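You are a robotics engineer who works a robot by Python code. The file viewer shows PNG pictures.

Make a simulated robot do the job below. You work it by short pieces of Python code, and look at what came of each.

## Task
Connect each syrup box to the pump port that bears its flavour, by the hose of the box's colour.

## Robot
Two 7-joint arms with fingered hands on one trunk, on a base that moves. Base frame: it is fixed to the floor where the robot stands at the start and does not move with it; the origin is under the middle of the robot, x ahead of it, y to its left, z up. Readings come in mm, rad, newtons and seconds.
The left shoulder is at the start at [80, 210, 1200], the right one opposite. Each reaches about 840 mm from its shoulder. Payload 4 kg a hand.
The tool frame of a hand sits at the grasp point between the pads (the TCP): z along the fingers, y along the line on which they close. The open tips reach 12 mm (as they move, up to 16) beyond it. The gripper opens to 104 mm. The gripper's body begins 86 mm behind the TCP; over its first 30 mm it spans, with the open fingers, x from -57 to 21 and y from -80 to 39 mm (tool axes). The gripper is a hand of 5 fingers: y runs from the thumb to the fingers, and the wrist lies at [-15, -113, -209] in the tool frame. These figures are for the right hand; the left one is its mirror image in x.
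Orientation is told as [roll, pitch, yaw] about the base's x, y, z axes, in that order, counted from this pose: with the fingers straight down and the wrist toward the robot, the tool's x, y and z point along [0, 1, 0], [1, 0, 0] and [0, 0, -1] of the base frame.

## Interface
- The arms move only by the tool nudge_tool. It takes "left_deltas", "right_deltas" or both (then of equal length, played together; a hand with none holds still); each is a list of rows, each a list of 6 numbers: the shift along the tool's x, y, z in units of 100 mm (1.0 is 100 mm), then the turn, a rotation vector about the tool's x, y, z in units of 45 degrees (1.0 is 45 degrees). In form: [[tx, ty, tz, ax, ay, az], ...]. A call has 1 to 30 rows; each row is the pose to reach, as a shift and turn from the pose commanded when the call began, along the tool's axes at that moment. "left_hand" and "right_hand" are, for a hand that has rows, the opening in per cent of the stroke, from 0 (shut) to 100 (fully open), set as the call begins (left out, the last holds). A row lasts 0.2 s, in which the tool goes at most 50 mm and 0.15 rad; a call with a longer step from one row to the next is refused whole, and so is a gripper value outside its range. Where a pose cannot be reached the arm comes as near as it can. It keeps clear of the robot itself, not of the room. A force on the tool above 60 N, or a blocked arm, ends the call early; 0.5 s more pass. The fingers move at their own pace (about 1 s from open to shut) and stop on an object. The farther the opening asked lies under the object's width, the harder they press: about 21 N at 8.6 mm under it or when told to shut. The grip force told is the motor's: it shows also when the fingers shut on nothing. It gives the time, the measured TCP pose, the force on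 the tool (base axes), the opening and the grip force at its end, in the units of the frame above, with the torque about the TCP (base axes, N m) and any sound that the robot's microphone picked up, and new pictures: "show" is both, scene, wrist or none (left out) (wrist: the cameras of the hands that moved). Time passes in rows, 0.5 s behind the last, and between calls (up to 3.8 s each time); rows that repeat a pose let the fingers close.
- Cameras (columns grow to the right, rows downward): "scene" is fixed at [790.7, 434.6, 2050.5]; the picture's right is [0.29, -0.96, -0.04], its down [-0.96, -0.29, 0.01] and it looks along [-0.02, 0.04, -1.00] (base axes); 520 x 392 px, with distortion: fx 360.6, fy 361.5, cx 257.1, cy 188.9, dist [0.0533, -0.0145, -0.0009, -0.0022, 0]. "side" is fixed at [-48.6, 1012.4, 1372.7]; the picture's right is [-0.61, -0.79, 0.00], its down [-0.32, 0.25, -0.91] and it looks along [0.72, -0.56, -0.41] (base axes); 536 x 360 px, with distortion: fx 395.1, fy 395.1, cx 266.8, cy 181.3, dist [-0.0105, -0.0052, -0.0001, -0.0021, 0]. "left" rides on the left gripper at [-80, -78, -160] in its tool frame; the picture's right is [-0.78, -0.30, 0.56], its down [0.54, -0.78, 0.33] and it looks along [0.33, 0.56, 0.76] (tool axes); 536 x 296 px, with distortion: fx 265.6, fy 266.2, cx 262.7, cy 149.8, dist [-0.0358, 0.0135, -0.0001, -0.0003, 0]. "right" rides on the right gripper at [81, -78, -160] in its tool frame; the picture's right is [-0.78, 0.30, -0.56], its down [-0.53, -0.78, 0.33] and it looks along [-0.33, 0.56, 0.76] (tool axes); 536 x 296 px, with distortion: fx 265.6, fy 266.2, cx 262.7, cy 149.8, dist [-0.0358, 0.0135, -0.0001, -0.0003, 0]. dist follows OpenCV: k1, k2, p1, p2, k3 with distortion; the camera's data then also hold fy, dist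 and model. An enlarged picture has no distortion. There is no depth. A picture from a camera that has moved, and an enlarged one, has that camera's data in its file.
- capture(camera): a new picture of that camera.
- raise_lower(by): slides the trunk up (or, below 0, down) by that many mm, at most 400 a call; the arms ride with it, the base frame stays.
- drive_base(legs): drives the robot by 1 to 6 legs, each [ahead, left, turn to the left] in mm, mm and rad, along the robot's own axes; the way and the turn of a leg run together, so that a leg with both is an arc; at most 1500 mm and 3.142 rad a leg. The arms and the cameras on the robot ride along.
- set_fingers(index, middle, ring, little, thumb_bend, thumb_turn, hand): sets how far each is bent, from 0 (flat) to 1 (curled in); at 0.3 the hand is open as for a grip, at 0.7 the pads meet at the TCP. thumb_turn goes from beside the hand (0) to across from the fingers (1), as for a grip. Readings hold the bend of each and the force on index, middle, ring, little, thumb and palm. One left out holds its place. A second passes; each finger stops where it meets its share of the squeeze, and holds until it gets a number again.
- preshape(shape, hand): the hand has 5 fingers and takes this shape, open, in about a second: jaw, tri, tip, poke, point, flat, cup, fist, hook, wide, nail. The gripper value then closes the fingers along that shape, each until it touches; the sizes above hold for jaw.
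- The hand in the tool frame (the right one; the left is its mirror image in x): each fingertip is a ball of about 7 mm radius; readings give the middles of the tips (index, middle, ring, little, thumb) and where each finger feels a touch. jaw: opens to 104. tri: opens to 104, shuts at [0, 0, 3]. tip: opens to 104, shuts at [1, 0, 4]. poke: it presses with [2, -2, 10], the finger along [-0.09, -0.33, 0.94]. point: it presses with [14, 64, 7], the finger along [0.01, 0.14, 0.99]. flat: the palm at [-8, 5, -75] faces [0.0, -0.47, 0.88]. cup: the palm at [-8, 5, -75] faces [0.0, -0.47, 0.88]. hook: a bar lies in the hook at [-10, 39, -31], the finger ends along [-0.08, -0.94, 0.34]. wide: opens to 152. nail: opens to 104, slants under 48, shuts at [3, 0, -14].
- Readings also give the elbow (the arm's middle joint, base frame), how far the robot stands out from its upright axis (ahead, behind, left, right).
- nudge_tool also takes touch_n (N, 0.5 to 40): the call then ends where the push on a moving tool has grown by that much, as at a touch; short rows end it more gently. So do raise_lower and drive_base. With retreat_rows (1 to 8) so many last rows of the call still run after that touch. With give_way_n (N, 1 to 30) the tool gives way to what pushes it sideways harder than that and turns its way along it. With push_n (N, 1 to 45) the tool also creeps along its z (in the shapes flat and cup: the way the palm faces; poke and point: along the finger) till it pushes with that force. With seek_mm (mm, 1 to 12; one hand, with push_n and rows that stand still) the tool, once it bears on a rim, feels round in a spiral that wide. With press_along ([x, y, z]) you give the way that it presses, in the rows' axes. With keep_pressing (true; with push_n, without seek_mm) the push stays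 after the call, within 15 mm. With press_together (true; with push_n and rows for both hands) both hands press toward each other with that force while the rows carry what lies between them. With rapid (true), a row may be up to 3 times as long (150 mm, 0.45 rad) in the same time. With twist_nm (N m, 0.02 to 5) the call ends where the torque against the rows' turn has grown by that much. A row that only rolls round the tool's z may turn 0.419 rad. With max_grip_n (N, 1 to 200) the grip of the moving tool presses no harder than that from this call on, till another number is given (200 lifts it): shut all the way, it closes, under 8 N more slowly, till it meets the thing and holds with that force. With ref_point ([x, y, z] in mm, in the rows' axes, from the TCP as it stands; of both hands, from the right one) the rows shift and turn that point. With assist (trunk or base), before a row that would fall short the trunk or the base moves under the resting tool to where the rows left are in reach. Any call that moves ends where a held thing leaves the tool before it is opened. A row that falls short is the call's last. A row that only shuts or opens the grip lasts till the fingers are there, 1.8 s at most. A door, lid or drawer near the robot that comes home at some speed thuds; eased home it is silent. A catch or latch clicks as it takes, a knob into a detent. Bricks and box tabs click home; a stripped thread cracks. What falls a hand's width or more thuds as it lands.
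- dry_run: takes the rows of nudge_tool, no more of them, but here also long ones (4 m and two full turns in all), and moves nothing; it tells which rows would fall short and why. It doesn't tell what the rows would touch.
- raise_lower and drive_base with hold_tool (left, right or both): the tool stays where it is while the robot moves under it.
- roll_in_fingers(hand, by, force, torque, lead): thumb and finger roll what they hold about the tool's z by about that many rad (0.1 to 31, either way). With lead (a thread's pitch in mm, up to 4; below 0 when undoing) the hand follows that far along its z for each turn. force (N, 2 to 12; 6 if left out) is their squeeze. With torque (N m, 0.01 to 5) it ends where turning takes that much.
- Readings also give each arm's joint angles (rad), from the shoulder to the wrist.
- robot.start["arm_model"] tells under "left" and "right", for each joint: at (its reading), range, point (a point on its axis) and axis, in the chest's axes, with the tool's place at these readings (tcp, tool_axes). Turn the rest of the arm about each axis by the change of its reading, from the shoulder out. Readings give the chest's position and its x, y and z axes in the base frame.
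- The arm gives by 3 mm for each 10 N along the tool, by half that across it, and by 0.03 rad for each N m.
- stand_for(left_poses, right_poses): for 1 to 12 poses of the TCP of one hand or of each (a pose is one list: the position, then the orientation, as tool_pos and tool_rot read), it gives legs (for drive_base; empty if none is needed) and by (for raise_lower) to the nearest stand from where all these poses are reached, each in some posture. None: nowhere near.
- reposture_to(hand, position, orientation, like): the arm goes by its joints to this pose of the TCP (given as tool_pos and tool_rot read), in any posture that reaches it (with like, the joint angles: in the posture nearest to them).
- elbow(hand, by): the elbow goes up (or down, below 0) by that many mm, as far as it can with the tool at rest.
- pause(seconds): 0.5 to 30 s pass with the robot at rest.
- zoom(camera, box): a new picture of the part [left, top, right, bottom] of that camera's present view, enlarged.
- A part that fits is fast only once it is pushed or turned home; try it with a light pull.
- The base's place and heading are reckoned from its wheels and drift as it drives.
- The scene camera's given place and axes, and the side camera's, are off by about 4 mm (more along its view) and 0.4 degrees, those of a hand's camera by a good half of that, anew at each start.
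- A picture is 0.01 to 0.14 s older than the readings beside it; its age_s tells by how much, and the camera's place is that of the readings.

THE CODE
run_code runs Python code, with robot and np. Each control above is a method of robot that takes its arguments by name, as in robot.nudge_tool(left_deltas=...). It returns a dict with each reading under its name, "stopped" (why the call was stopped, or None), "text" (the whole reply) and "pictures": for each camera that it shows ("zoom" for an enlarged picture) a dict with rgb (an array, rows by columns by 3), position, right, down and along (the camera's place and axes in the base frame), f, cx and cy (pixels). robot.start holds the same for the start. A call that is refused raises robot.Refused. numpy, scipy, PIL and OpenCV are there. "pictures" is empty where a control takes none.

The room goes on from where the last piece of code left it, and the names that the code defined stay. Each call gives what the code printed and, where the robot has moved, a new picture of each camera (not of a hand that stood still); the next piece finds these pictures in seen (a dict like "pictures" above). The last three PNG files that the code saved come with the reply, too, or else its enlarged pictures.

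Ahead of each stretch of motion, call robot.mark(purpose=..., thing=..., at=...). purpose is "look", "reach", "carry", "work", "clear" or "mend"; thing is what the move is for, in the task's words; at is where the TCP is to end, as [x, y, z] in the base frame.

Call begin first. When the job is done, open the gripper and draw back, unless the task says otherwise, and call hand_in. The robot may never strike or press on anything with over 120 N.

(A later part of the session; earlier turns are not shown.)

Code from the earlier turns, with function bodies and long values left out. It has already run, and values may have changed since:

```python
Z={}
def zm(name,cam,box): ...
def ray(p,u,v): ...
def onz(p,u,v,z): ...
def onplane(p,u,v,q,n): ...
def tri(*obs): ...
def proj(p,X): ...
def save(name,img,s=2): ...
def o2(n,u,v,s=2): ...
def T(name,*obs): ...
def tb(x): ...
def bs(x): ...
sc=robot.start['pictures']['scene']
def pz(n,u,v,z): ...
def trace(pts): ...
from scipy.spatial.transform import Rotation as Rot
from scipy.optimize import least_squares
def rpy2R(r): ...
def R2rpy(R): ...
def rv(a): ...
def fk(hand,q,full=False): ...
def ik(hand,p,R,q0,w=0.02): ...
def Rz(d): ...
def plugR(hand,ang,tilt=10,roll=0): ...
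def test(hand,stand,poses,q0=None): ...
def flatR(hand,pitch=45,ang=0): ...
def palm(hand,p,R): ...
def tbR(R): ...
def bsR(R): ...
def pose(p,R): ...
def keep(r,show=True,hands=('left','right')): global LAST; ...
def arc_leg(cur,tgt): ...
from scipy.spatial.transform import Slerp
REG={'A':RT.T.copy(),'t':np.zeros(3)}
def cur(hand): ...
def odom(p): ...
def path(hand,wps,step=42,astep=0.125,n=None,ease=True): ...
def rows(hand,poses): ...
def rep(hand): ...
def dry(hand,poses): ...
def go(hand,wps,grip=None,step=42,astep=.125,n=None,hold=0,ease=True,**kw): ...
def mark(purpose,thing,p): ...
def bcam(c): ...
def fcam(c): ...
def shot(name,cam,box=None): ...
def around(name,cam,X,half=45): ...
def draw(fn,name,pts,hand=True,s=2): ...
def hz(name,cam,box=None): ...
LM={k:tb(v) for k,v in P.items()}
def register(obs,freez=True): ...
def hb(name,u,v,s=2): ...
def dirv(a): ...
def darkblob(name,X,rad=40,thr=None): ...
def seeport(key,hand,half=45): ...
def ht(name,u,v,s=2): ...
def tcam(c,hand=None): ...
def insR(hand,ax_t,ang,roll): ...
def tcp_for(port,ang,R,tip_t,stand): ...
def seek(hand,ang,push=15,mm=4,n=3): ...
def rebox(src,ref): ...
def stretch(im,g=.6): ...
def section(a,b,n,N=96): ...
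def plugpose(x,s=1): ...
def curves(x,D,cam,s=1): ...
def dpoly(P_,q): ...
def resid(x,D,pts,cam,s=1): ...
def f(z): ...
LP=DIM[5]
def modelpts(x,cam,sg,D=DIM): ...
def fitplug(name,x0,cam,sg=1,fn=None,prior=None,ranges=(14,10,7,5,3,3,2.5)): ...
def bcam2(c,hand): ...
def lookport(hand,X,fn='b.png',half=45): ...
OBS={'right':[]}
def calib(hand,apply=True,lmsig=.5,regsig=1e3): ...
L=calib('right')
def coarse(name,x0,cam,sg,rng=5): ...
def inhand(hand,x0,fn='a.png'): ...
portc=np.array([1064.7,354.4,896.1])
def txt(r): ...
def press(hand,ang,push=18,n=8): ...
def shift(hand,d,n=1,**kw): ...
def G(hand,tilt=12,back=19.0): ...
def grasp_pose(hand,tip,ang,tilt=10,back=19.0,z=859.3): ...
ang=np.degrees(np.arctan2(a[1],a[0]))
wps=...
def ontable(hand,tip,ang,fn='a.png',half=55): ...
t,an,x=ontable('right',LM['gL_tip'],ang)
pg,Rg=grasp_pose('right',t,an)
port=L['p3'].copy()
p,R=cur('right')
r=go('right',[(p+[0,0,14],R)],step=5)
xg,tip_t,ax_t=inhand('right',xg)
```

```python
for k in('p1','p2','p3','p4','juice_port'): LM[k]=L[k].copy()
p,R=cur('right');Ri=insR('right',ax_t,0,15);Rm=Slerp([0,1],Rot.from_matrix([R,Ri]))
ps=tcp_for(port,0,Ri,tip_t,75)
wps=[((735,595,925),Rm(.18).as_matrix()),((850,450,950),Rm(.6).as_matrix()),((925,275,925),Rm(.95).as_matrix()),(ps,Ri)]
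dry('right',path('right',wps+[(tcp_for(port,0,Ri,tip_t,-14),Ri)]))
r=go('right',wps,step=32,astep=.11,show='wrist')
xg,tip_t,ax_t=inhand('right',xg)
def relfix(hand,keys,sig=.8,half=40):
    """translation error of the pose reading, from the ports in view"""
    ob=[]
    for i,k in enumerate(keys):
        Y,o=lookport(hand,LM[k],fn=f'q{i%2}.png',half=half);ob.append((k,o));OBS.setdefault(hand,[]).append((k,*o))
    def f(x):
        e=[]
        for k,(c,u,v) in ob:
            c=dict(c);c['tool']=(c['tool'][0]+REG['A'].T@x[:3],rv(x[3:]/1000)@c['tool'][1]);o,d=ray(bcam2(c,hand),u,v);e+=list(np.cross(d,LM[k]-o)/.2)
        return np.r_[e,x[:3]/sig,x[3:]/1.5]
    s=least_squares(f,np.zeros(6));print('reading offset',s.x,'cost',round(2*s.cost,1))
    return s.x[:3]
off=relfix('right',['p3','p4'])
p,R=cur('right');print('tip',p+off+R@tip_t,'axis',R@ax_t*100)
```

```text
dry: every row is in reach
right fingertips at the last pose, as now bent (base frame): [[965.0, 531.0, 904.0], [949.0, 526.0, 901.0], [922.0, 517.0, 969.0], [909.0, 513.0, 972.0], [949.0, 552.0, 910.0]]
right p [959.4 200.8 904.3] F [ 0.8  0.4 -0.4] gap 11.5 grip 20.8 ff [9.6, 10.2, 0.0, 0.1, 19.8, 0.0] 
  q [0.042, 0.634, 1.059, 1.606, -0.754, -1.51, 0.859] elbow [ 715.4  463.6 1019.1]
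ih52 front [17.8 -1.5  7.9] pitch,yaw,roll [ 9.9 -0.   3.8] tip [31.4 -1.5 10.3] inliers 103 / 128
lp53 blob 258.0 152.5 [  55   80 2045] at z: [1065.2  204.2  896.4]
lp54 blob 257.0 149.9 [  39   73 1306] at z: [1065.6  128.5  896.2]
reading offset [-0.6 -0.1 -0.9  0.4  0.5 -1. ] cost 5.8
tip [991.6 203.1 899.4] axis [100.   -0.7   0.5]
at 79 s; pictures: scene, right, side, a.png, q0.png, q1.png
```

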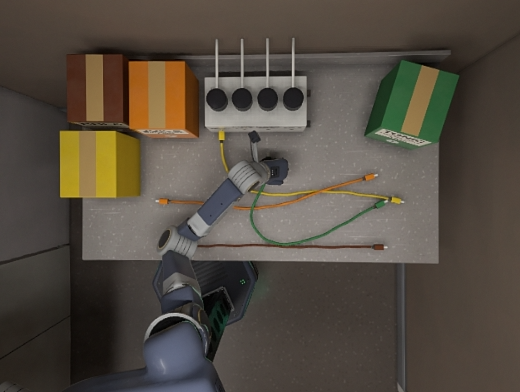

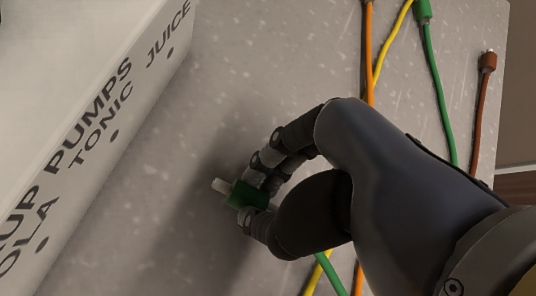

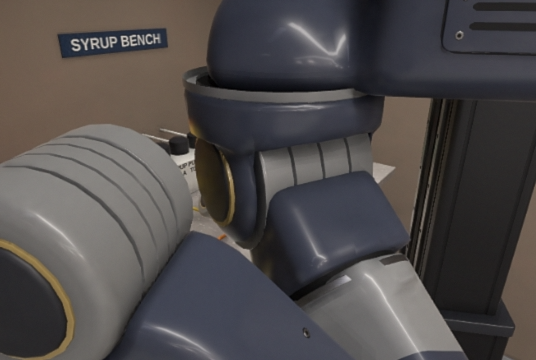

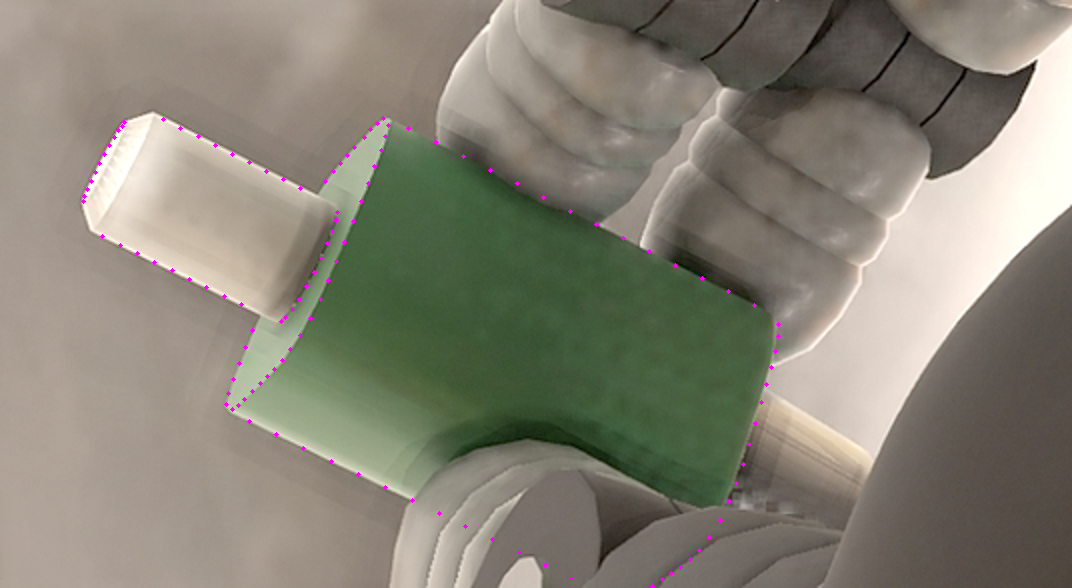

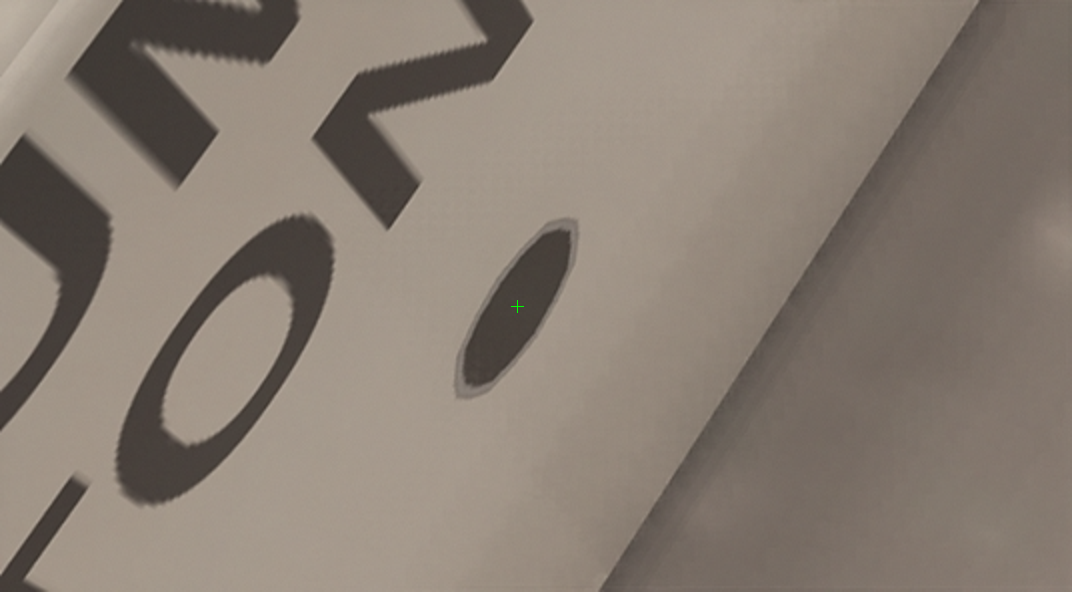

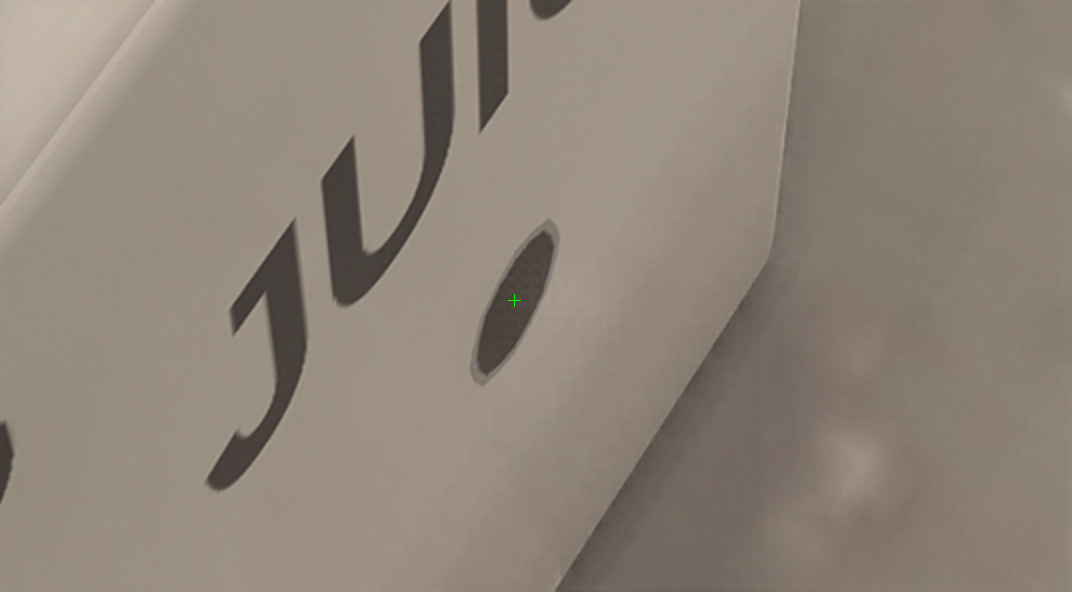

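```python
OBS['right']=OBS['right'][:-2]
off=relfix('right',['p2','p3','p4'])
p,R=cur('right');print('tip',p+off+R@tip_t,'axis',R@ax_t*100)
port=LM['p3'].copy();port[2]=896.3
Ri=insR('right',ax_t,0,15)
r=go('right',[(tcp_for(port,0,Ri,tip_t,25)-off,Ri),(tcp_for(port,0,Ri,tip_t,3)-off,Ri)],step=22)
p,R=cur('right');print('tip',p+R@tip_t,'axis',R@ax_t*100)
def top(X,fn='b.png',half=30):
    around('tt','scene',X,half);c=fcam(Z['tt']);u,v=proj(c,X);u,v=int(u),int(v)
    save(fn,stretch(Z['tt']['rgb'][max(0,v-50):v+130,max(0,u-110):u+110],.8),4)
top(port)
```

```text
lp55 blob 254.2 148.9 [  84  101 3011] at z: [1065.   279.5  896.4]
lp56 blob 258.0 152.5 [  55   80 2049] at z: [1065.2  204.2  896.4]
lp57 blob 257.0 149.8 [  39   73 1304] at z: [1065.6  128.5  896.2]
reading offset [-0.6  0.1 -0.6  0.8  0.5 -1.7] cost 7.5
tip [991.6 203.3 899.6] axis [100.   -0.7   0.5]
right p [1027.2  200.9  900.2] F [0.2 1.1 0.2] gap 11.2 grip 21.3 ff [9.9, 9.7, 0.0, 0.0, 19.7, 0.0] 
  q [0.162, 0.805, 0.99, 1.307, -0.864, -1.412, 0.944] elbow [ 761.5  452.7 1049.9]
tip [1059.9  203.7  896.2] axis [100.    0.1   0.5]
at 81 s; pictures: scene, right, side, q1.png, q0.png, b.png
```

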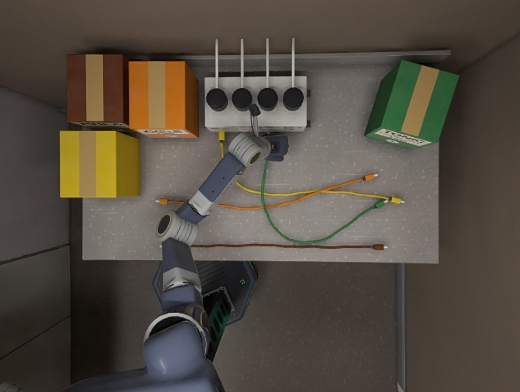

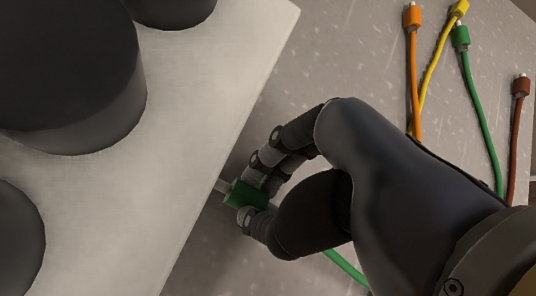

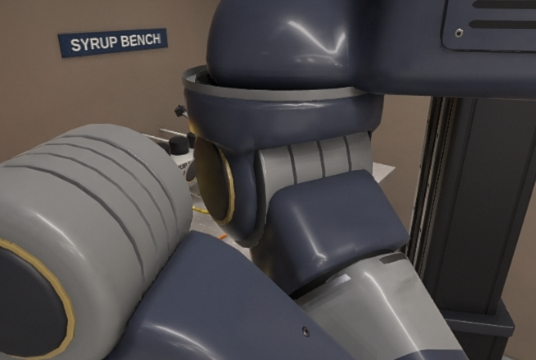

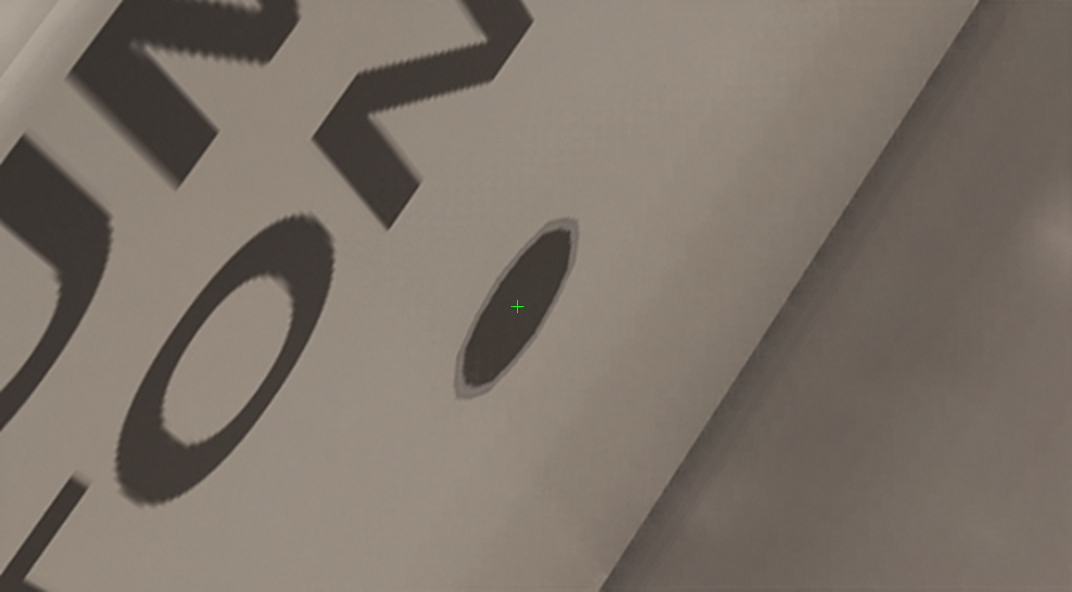

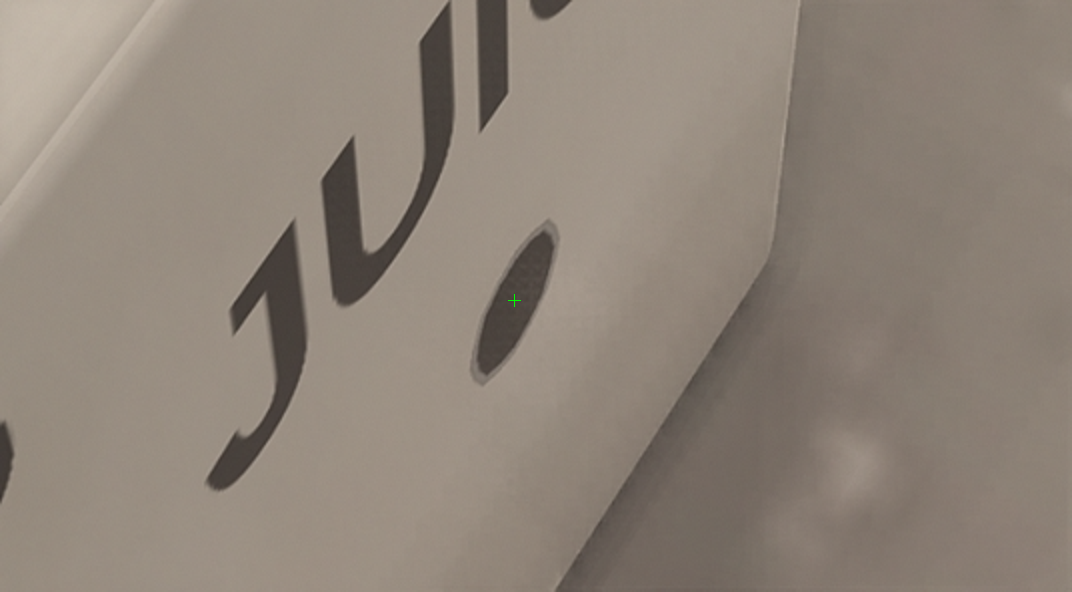

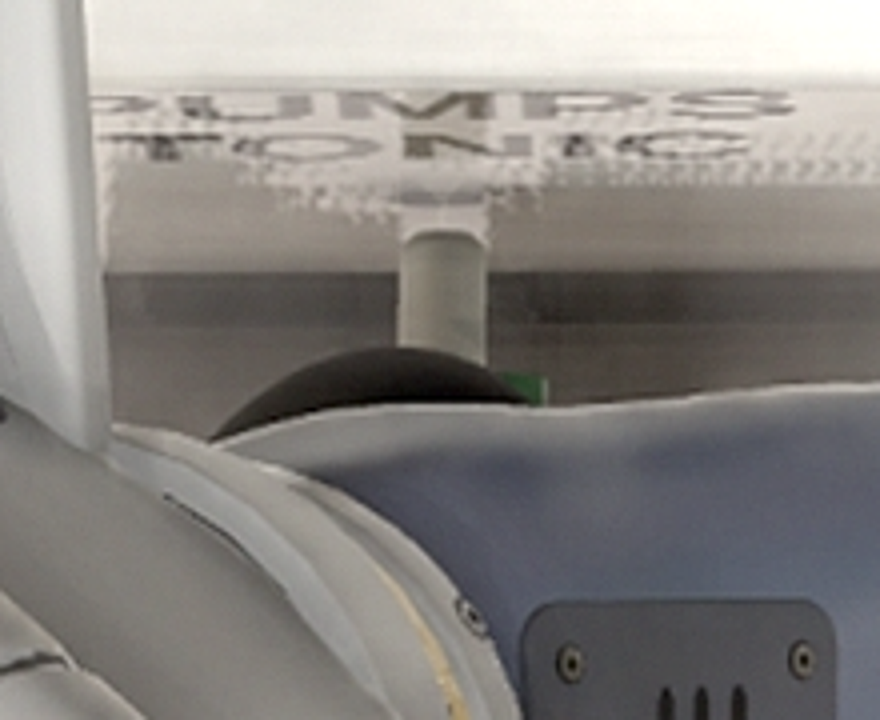

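```python
mark('work','green hose',cur('right')[0]+[14,0,0])
strips=[]
def strip(X):
    z=robot.zoom(camera='scene',box=[int(b) for b in SB])['pictures']['zoom'];c=fcam(z);u,v=proj(c,X);u,v=int(u),int(v)
    strips.append(stretch(z['rgb'][v-30:v+60,u-35:u+45],.8))
u,v=proj(fcam(sc),port);SB=[u-30,v-22,u+30,v+23]
strip(port)
p,R=cur('right');r=keep(robot.nudge_tool(right_deltas=rows('right',[(p+[1.5,.7,0],R),(p+[4,.7,0],R),(p+[6.5,.7,0],R),(p+[9,.7,0],R)]),touch_n=6));rep('right');txt(r);strip(port)
for i in range(4):
    if r['stopped'] and i==0: break
    r=shift('right',[3,0,0],2);strip(port)
    if (REG['A']@np.array(r['right_wrist_force']))[0]<-14: break
save('a.png',np.hstack(strips),3)
```

```text
right p [1036.1  202.6  901.3] F [-3.4 -1.1  0.4] gap 11.5 grip 20.8 ff [10.5, 9.9, 0.0, 0.1, 20.1, 0.1] 
  q [0.176, 0.822, 0.979, 1.271, -0.878, -1.403, 0.962] elbow [ 767.1  452.  1054.9]
['time: 81.8']
right p [1037.5  201.9  900.3] F [-5.  -1.6 -0.2] gap 11.5 grip 21.3 ff [10.9, 10.2, 0.1, 0.0, 20.0, 0.0] 
  q [0.18, 0.827, 0.976, 1.26, -0.883, -1.403, 0.969] elbow [ 765.6  452.4 1055.3]
['time: 82.5']
right p [1040.7  201.9  900.2] F [-5.  -0.8  0.1] gap 11.6 grip 21.5 ff [10.2, 10.5, 0.0, 0.0, 20.3, 0.0] 
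  q [0.188, 0.836, 0.97, 1.243, -0.888, -1.4, 0.974] elbow [ 766.6  449.7 1058.4]
['time: 83.1']
right p [1041.1  201.8  900.7] F [-8.1 -0.8  1.2] gap 11.6 grip 20.6 ff [9.7, 11.2, 0.0, 0.0, 21.2, 0.0] 
  q [0.194, 0.841, 0.969, 1.23, -0.89, -1.398, 0.977] elbow [ 769.3  448.2 1056.4]
['time: 83.7']
right p [1042.9  201.7  900.5] F [-10.6  -2.3   1.7] gap 11.7 grip 21.1 ff [10.4, 11.7, 0.1, 0.0, 21.1, 0.1] 
  q [0.197, 0.846, 0.965, 1.22, -0.897, -1.396, 0.984] elbow [ 771.9  449.2 1057.2]
['time: 84.3']
at 84 s; pictures: scene, right, side, a.png
```

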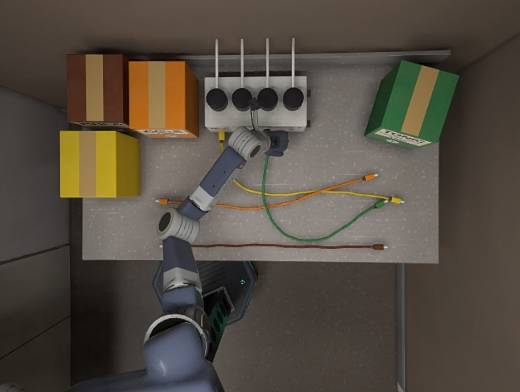

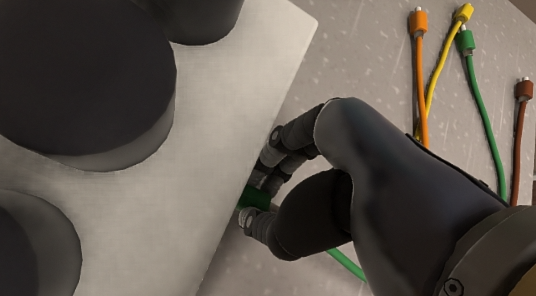

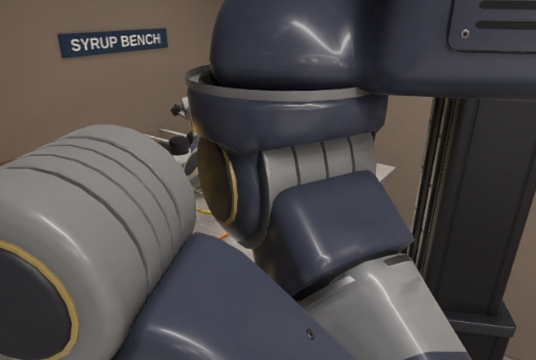

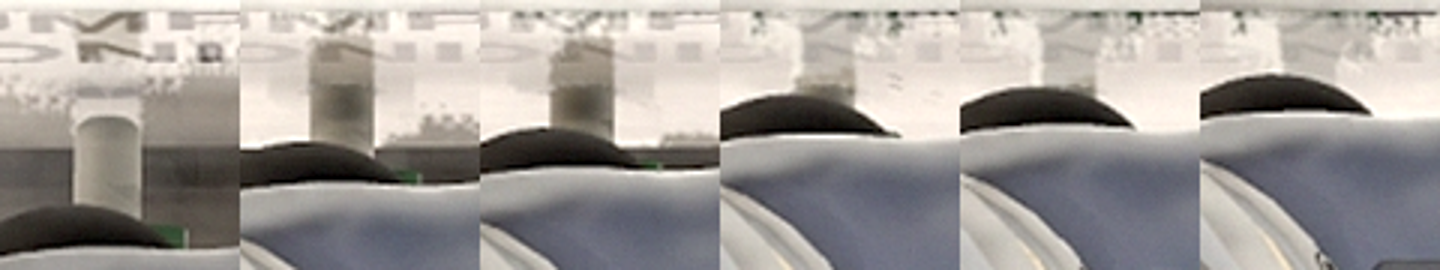

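```python
r=press('right',0,16,5)
r=press('right',180,3,9)
```

```text
right p [1046.7  202.5  900.7] F [-10.5  -1.4   1.5] gap 11.6 grip 20.6 ff [10.7, 10.8, 0.0, 0.0, 21.0, 0.0] 
  q [0.208, 0.857, 0.96, 1.197, -0.904, -1.393, 0.993] elbow [ 776.4  449.5 1065. ]
['time: 85.5', 'heard: snap']
mean F [-11.8  -2.1   1.4] [[8.0, 8.4, 4.5], [-7.4, 8.0, 4.3], None, None, [0.2, -10.4, 3.2]]
right p [1045.1  203.6  901.6] F [ 2.3 -0.7  0.7] gap 11.6 grip 21.0 ff [10.3, 9.3, 0.0, 0.1, 18.9, 0.0] 
  q [0.187, 0.836, 0.965, 1.243, -0.881, -1.396, 0.977] elbow [ 768.   447.7 1056.6]
['time: 87.5']
mean F [ 1.7 -1.4  0.8] [[9.7, 8.1, 4.9], [-7.7, 8.0, 4.1], None, None, [2.5, -10.7, 2.0]]
at 88 s; pictures: scene, side
```

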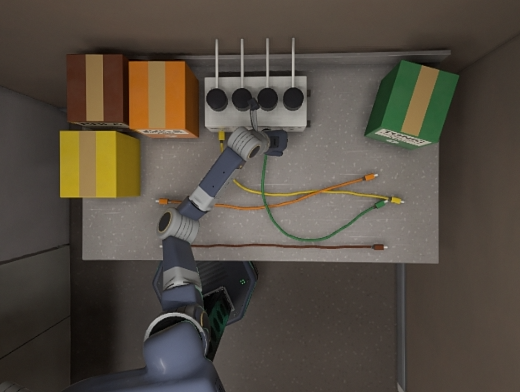

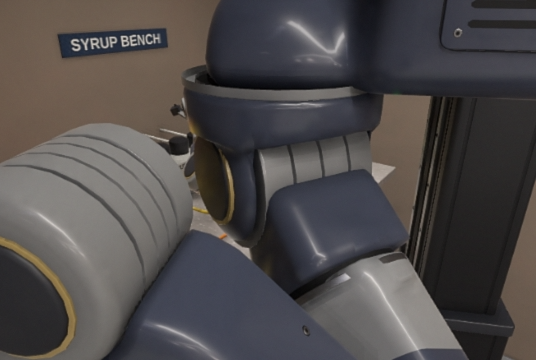

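```python
mark('clear','green hose',[1025,215,965])
r=keep(robot.nudge_tool(right_deltas=[[0]*6],right_hand=36));rep('right');txt(r)
p,R=cur('right')
gf,ga=G('right',10,18.5);Ry=insR('right',ga,0,22);py=np.array([1060.4,354.3,896.3])-Ry@gf;print(py)
mark('mend','yellow hose',py)
wps=[(p+[-8,4,36],R),((1022,280,955),Slerp([0,1],Rot.from_matrix([R,Ry]))(.5).as_matrix()),(py+[-12,-4,42],Ry)]
r=go('right',wps,step=25)
top(port,'a.png')
```

```text
right p [1041.   204.2  899.8] F [-0.4 -0.2  0.4] gap 36.1 grip 0.0 ff [0.0, 0.0, 0.1, 0.0, 0.0, 0.0] 
  q [0.185, 0.833, 0.967, 1.244, -0.881, -1.4, 0.976] elbow [ 769.3  449.2 1058.7]
['time: 89.2']
[1041.4  352.   898.6]
right p [1031.6  346.4  940.8] F [ 0.1 -0.4 -0.4] gap 36.1 grip 0.2 ff [0.1, 0.1, 0.0, 0.0, 0.0, 0.1] 
  q [-0.134, 0.845, 0.96, 1.436, -0.883, -1.665, 1.148] elbow [ 740.3  512.8 1059. ]
at 92 s; pictures: scene, right, side, a.png
```

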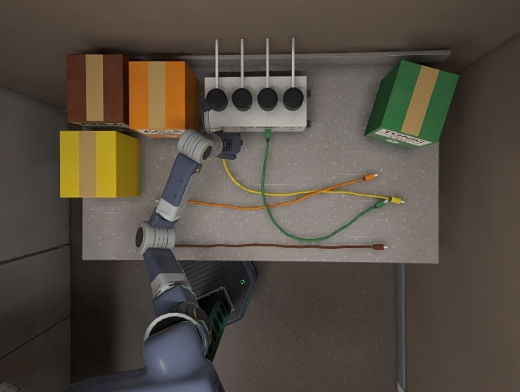

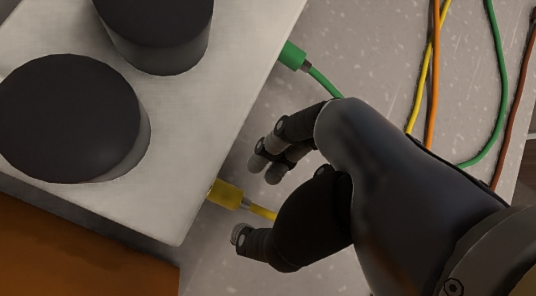

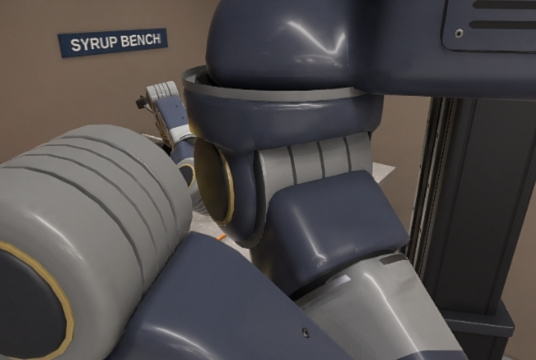

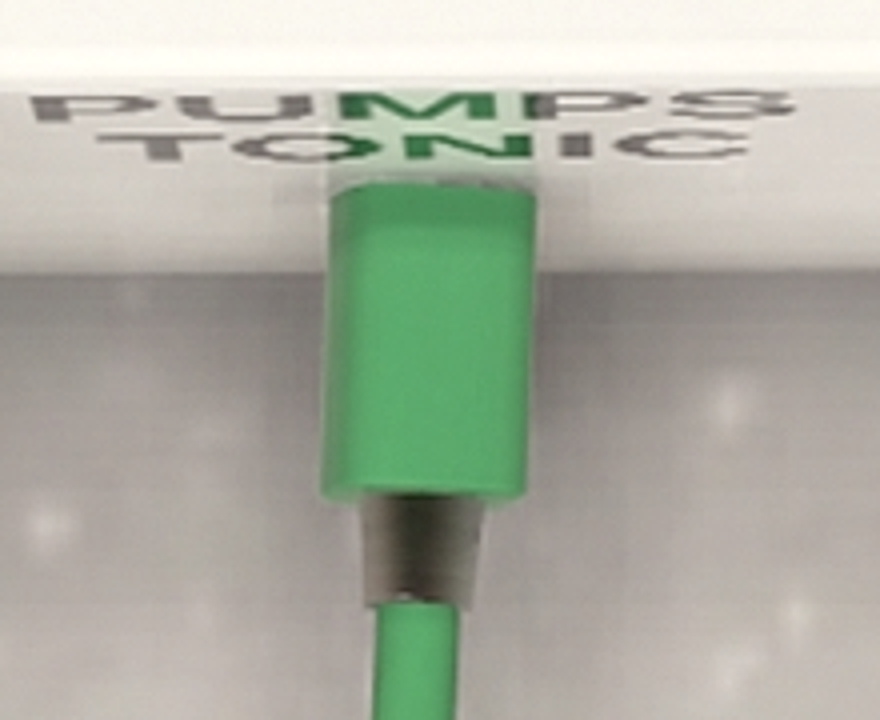

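```python
r=go('right',[(py+[-2,0,14],Ry),(py,Ry)],step=12)
r=keep(robot.nudge_tool(right_deltas=[[0]*6]*3,right_hand=0));rep('right');txt(r);print(r['right_fingertips'],r['right_touch'],REG['A']@np.array(r['right_mean force']))
hz('h8','right',[180,150,300,216]);save('c.png',stretch(Z['h8']['rgb']))
```

```text
right p [1041.7  352.8  899.5] F [ 0.2  1.3 -0.5] gap 36.1 grip 0.1 ff [0.1, 0.0, 0.1, 0.0, 0.0, 0.0] 
  q [-0.145, 0.806, 1.009, 1.346, -0.852, -1.552, 1.213] elbow [ 731.8  513.3 1050.5]
right p [1041.9  352.2  899.5] F [-0.6 -1.2 -0.7] gap 9.9 grip 21.3 ff [10.8, 10.4, 0.0, 0.0, 19.7, 0.0] 
  q [-0.143, 0.808, 1.007, 1.344, -0.852, -1.552, 1.213] elbow [ 731.8  513.3 1050.5]
['time: 95.7']
[[7.3, 12.1, 3.9], [-8.3, 11.5, 4.3], [-25.4, -6.2, -63.6], [-36.2, -8.1, -68.0], [0.0, -15.0, 3.7]] [[8.3, 7.9, 5.3], [-8.5, 7.3, 3.8], None, None, [0.2, -10.4, 3.1]] [-0.1 -0.9 -0. ]
at 96 s; pictures: scene, right, side, c.png
```

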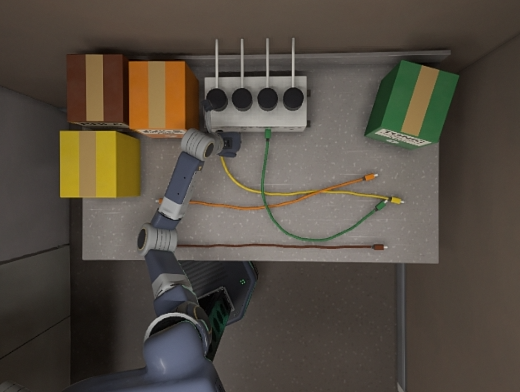

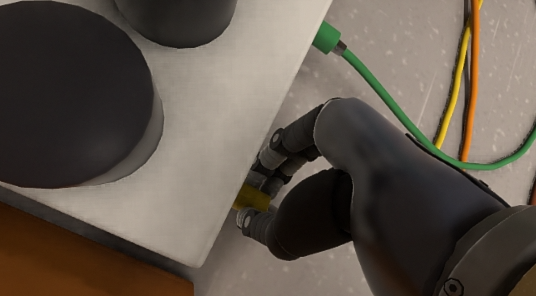

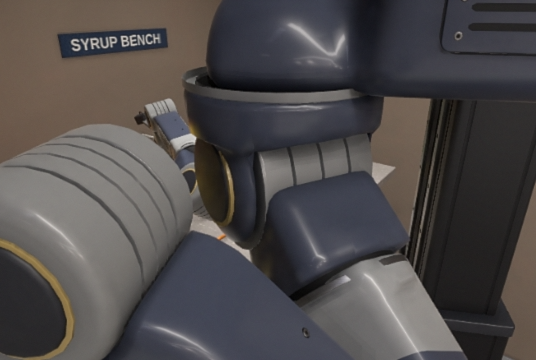

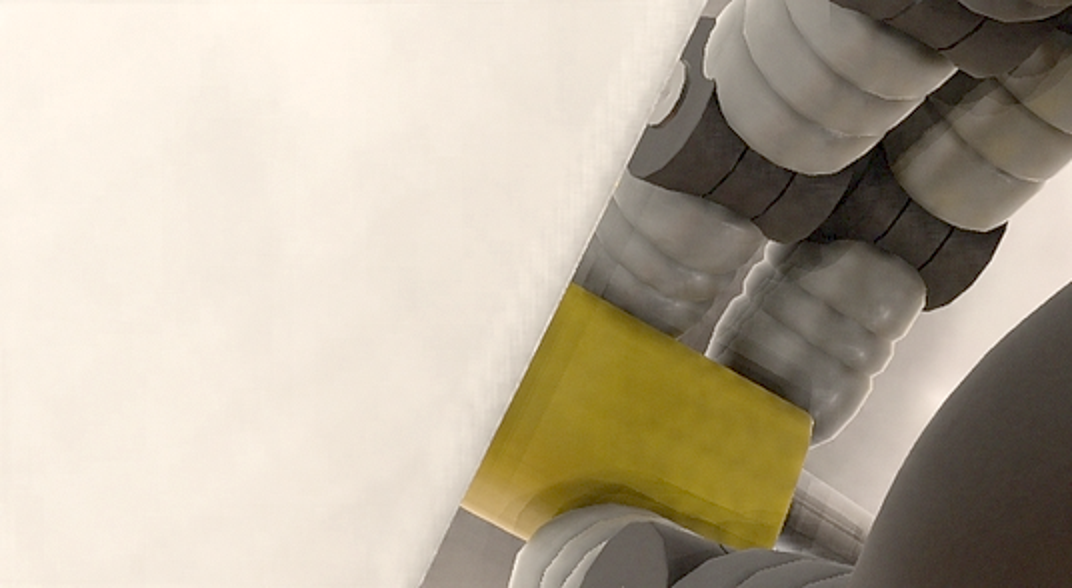

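```python
mark('work','yellow hose',py+[4,0,0])
r=press('right',9,19,8)
hz('h8','right',[180,150,300,216]);save('c.png',stretch(Z['h8']['rgb']))
```

```text
right p [1049.   352.1  899.9] F [-14.4  -4.9   1.5] gap 9.7 grip 20.7 ff [11.9, 12.8, 0.0, 0.1, 21.2, 0.0] 
  q [-0.112, 0.836, 0.993, 1.281, -0.873, -1.543, 1.232] elbow [ 738.6  508.3 1054.4]
['time: 97.6', 'heard: snap']
mean F [-11.7  -3.6   0.7] [[6.8, 8.3, 4.6], [-9.0, 8.5, 3.8], None, None, [-1.5, -9.5, 3.3]]
at 98 s; pictures: scene, right, side, c.png
```

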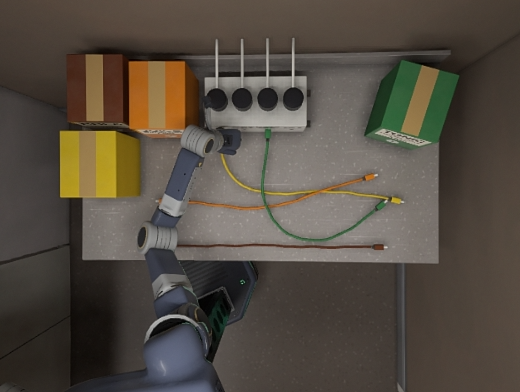

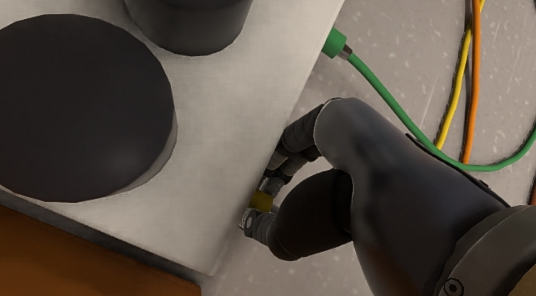

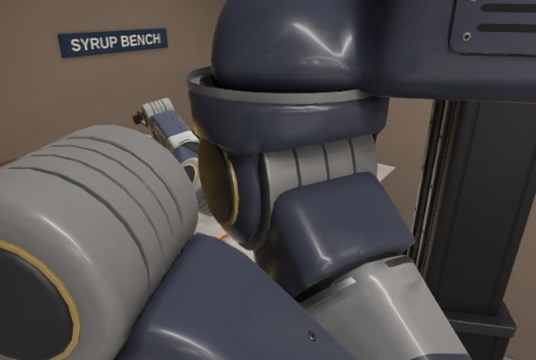

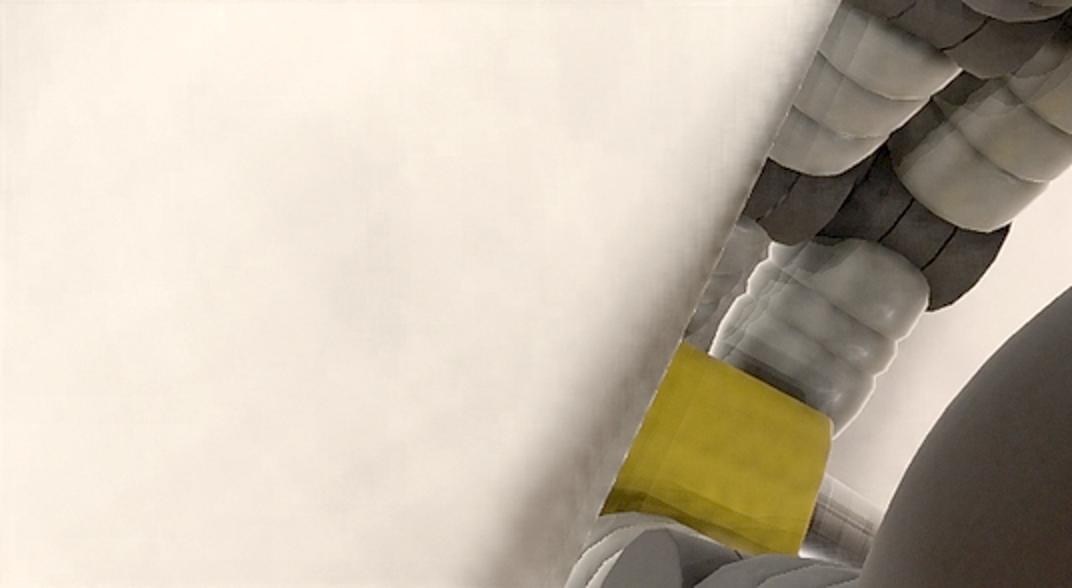

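```python
r=press('right',189,3.5,8)
mark('clear','yellow hose',[1025,356,945])
r=keep(robot.nudge_tool(right_deltas=[[0]*6],right_hand=40));txt(r)
print('backsplash foot',onz(fcam(Z['t_pump']),300,128,847))
zm('t_L2','scene',[125,165,215,255])
def topfit(tip,ang,fn='b.png',half=22):
    nm=f'tf{len(Z)}';around(nm,'scene',np.array(tip)-dirv(ang)*20,half);draw(fn,nm,[np.array(tip)+[0,0,.0033*(tip[1]-354)]],s=1);return nm
a=LM['oL_tip']-LM['oL_col'];ang=np.degrees(np.arctan2(a[1],a[0]))
p,R=cur('right');pg,Rg=grasp_pose('right',LM['oL_tip'],ang);Rm=Slerp([0,1],Rot.from_matrix([R,Rg]))
wps=[(p+[-12,2,36],R),((950,410,955),Rm(.35).as_matrix()),((850,525,925),Rm(.92).as_matrix()),(pg+[0,0,32],Rg),(pg+[0,0,6],Rg)]
dry('right',path('right',wps));print(pg,ang)
mark('reach','orange hose',pg)
r=go('right',wps[:-1])
t,an,x=ontable('right',LM['oL_tip'],ang)
top(LM['p1'],'b.png')
```

```text
right p [1045.5  351.5  900.2] F [ 3.4 -2.6  0.2] gap 9.4 grip 20.8 ff [10.6, 10.3, 0.1, 0.1, 19.4, 0.0] 
  q [-0.138, 0.812, 1.0, 1.335, -0.85, -1.546, 1.216] elbow [ 731.7  510.2 1051.8]
['time: 99.4']
mean F [ 2.1 -2.6  0.4] [[8.5, 8.0, 5.5], [-8.5, 6.7, 4.2], None, None, [1.3, -9.6, 3.1]]
['time: 102.0']
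backsplash foot [1279.6  194.9  847. ]
dry: every row is in reach
right fingertips at the last pose, as now bent (base frame): [[661.0, 818.0, 867.0], [668.0, 802.0, 864.0], [646.0, 765.0, 920.0], [651.0, 752.0, 925.0], [612.0, 788.0, 866.0]]
[835.2 548.6 859.3] 93.69216239145734
right p [831.5 549.3 891.4] F [ 0.7 -1.2 -0.9] gap 41.9 grip 0.0 ff [0.0, 0.0, 0.1, 0.0, 0.0, 0.2] 
  q [-1.005, -0.3, 0.686, 2.128, -0.138, -1.318, 0.813] elbow [538.6 284.  982.1]
ot60 front [10.8  5.1 38.1] pitch,yaw,roll [8.8 6.3 2.6] tip [24.4  6.6 40.2] inliers 121 / 128
tip bench [835.7 580.5 855.7] ang 87.7 slope 0.6
at 106 s; pictures: scene, right, side, a.png, b.png
```

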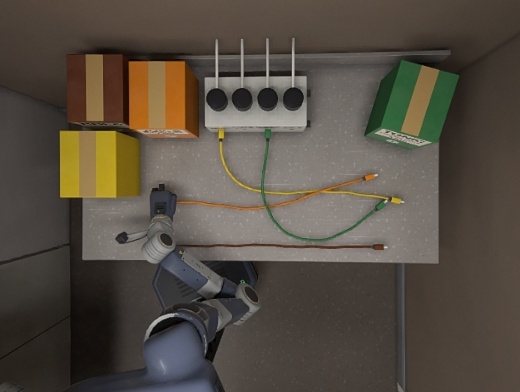

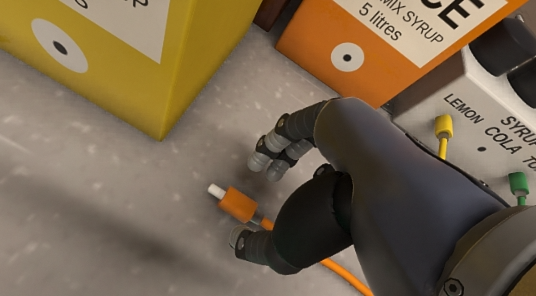

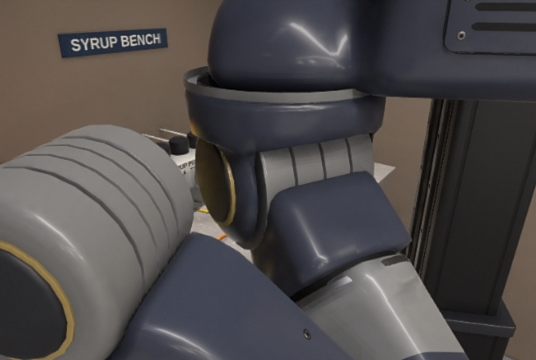

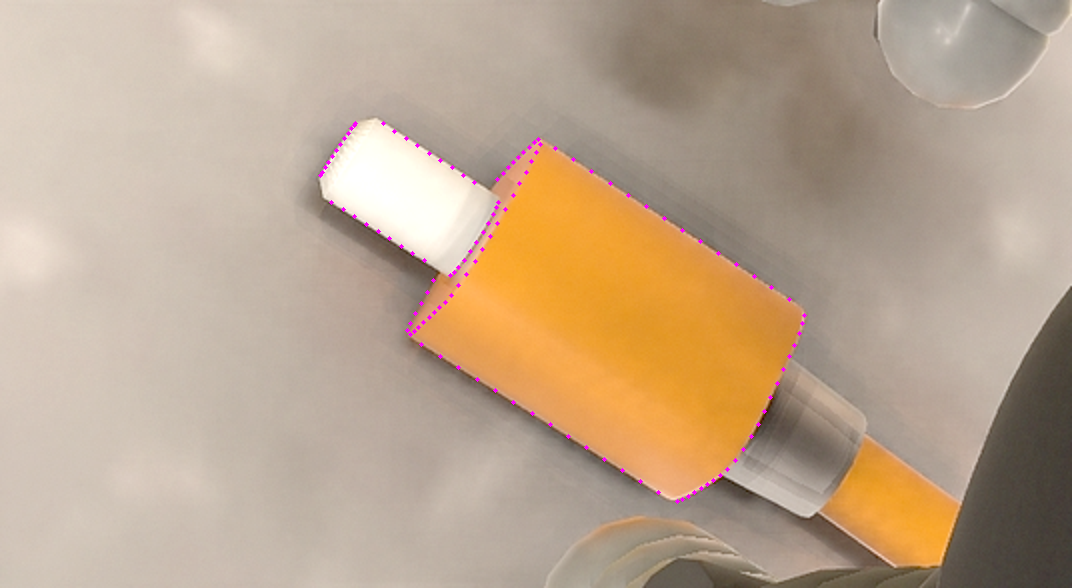

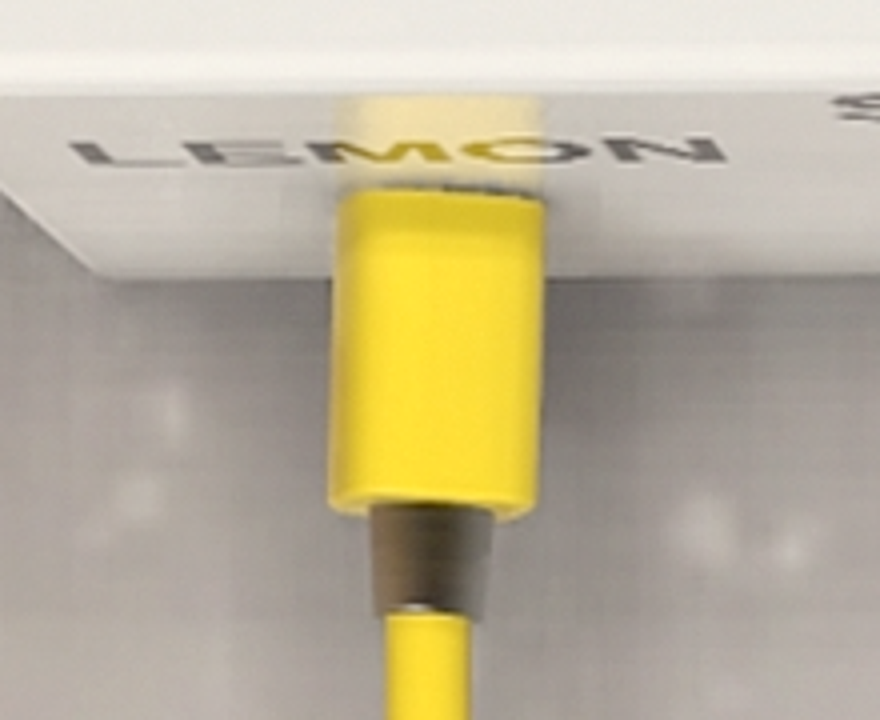

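```python
LM['lemon_port']=np.array([851,713.6,896.4])
for k in('juice_port','p2'):
    Y,ob=lookport('right',LM[k],fn='q0.png',half=30);OBS['right'].append((k,*ob))
Y,ob_lem=lookport('right',LM['lemon_port'],fn='q0.png',half=40)
def pick(hand,t,an,thing,z=859.0):
    pg,Rg=grasp_pose(hand,t,an,z=z);mark('reach',thing,pg)
    p,R=cur(hand)
    r=go(hand,([(pg+[0,0,13],Rg)] if p[2]-z>20 else [])+[(pg,Rg)],step=12)
    r=keep(robot.nudge_tool(**{hand+'_deltas':[[0]*6]*2,hand+'_hand':0}));rep(hand);txt(r);print(r[hand+'_touch'])
    return inhand(hand,[*G(hand,10)[0],.175,0,.06 if hand=='right' else -.06])
xg,tip_t,ax_t=pick('right',t,an,'orange hose')
```

```text
lp61 blob 258.4 141.7 [  72   64 3345] at z: [1044.2  517.7  896.8]
lp62 blob 263.8 138.8 [  74   39 2162] at z: [1066.5  281.1  896.4]
lp63 blob 248.6 152.6 [  91   88 3841] at z: [849.7 713.5 896.4]
right p [837.4 548.  857.7] F [ 0.2 -1.4  3.1] gap 41.9 grip 0.0 ff [0.1, 3.2, 0.0, 0.1, 0.0, 0.0] 
  q [-0.981, -0.326, 0.604, 2.03, -0.241, -1.232, 1.004] elbow [534.7 275.  987.4]
right p [836.6 548.1 858. ] F [-0.1  1.4  1.9] gap 12.3 grip 20.7 ff [10.7, 8.5, 0.0, 0.0, 19.3, 0.1] 
  q [-0.981, -0.325, 0.604, 2.03, -0.237, -1.232, 1.002] elbow [534.7 275.  987.4]
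['time: 109.7']
[[7.7, 7.2, 4.3], [-9.2, 8.7, 3.0], None, None, [0.2, -9.0, 3.5]]
ih64 front [18.5 -2.5  5. ] pitch,yaw,roll [ 9.6 -1.8  4.6] tip [32.2 -2.9  7.3] inliers 112 / 129
at 110 s; pictures: scene, right, side, q0.png, a.png
```

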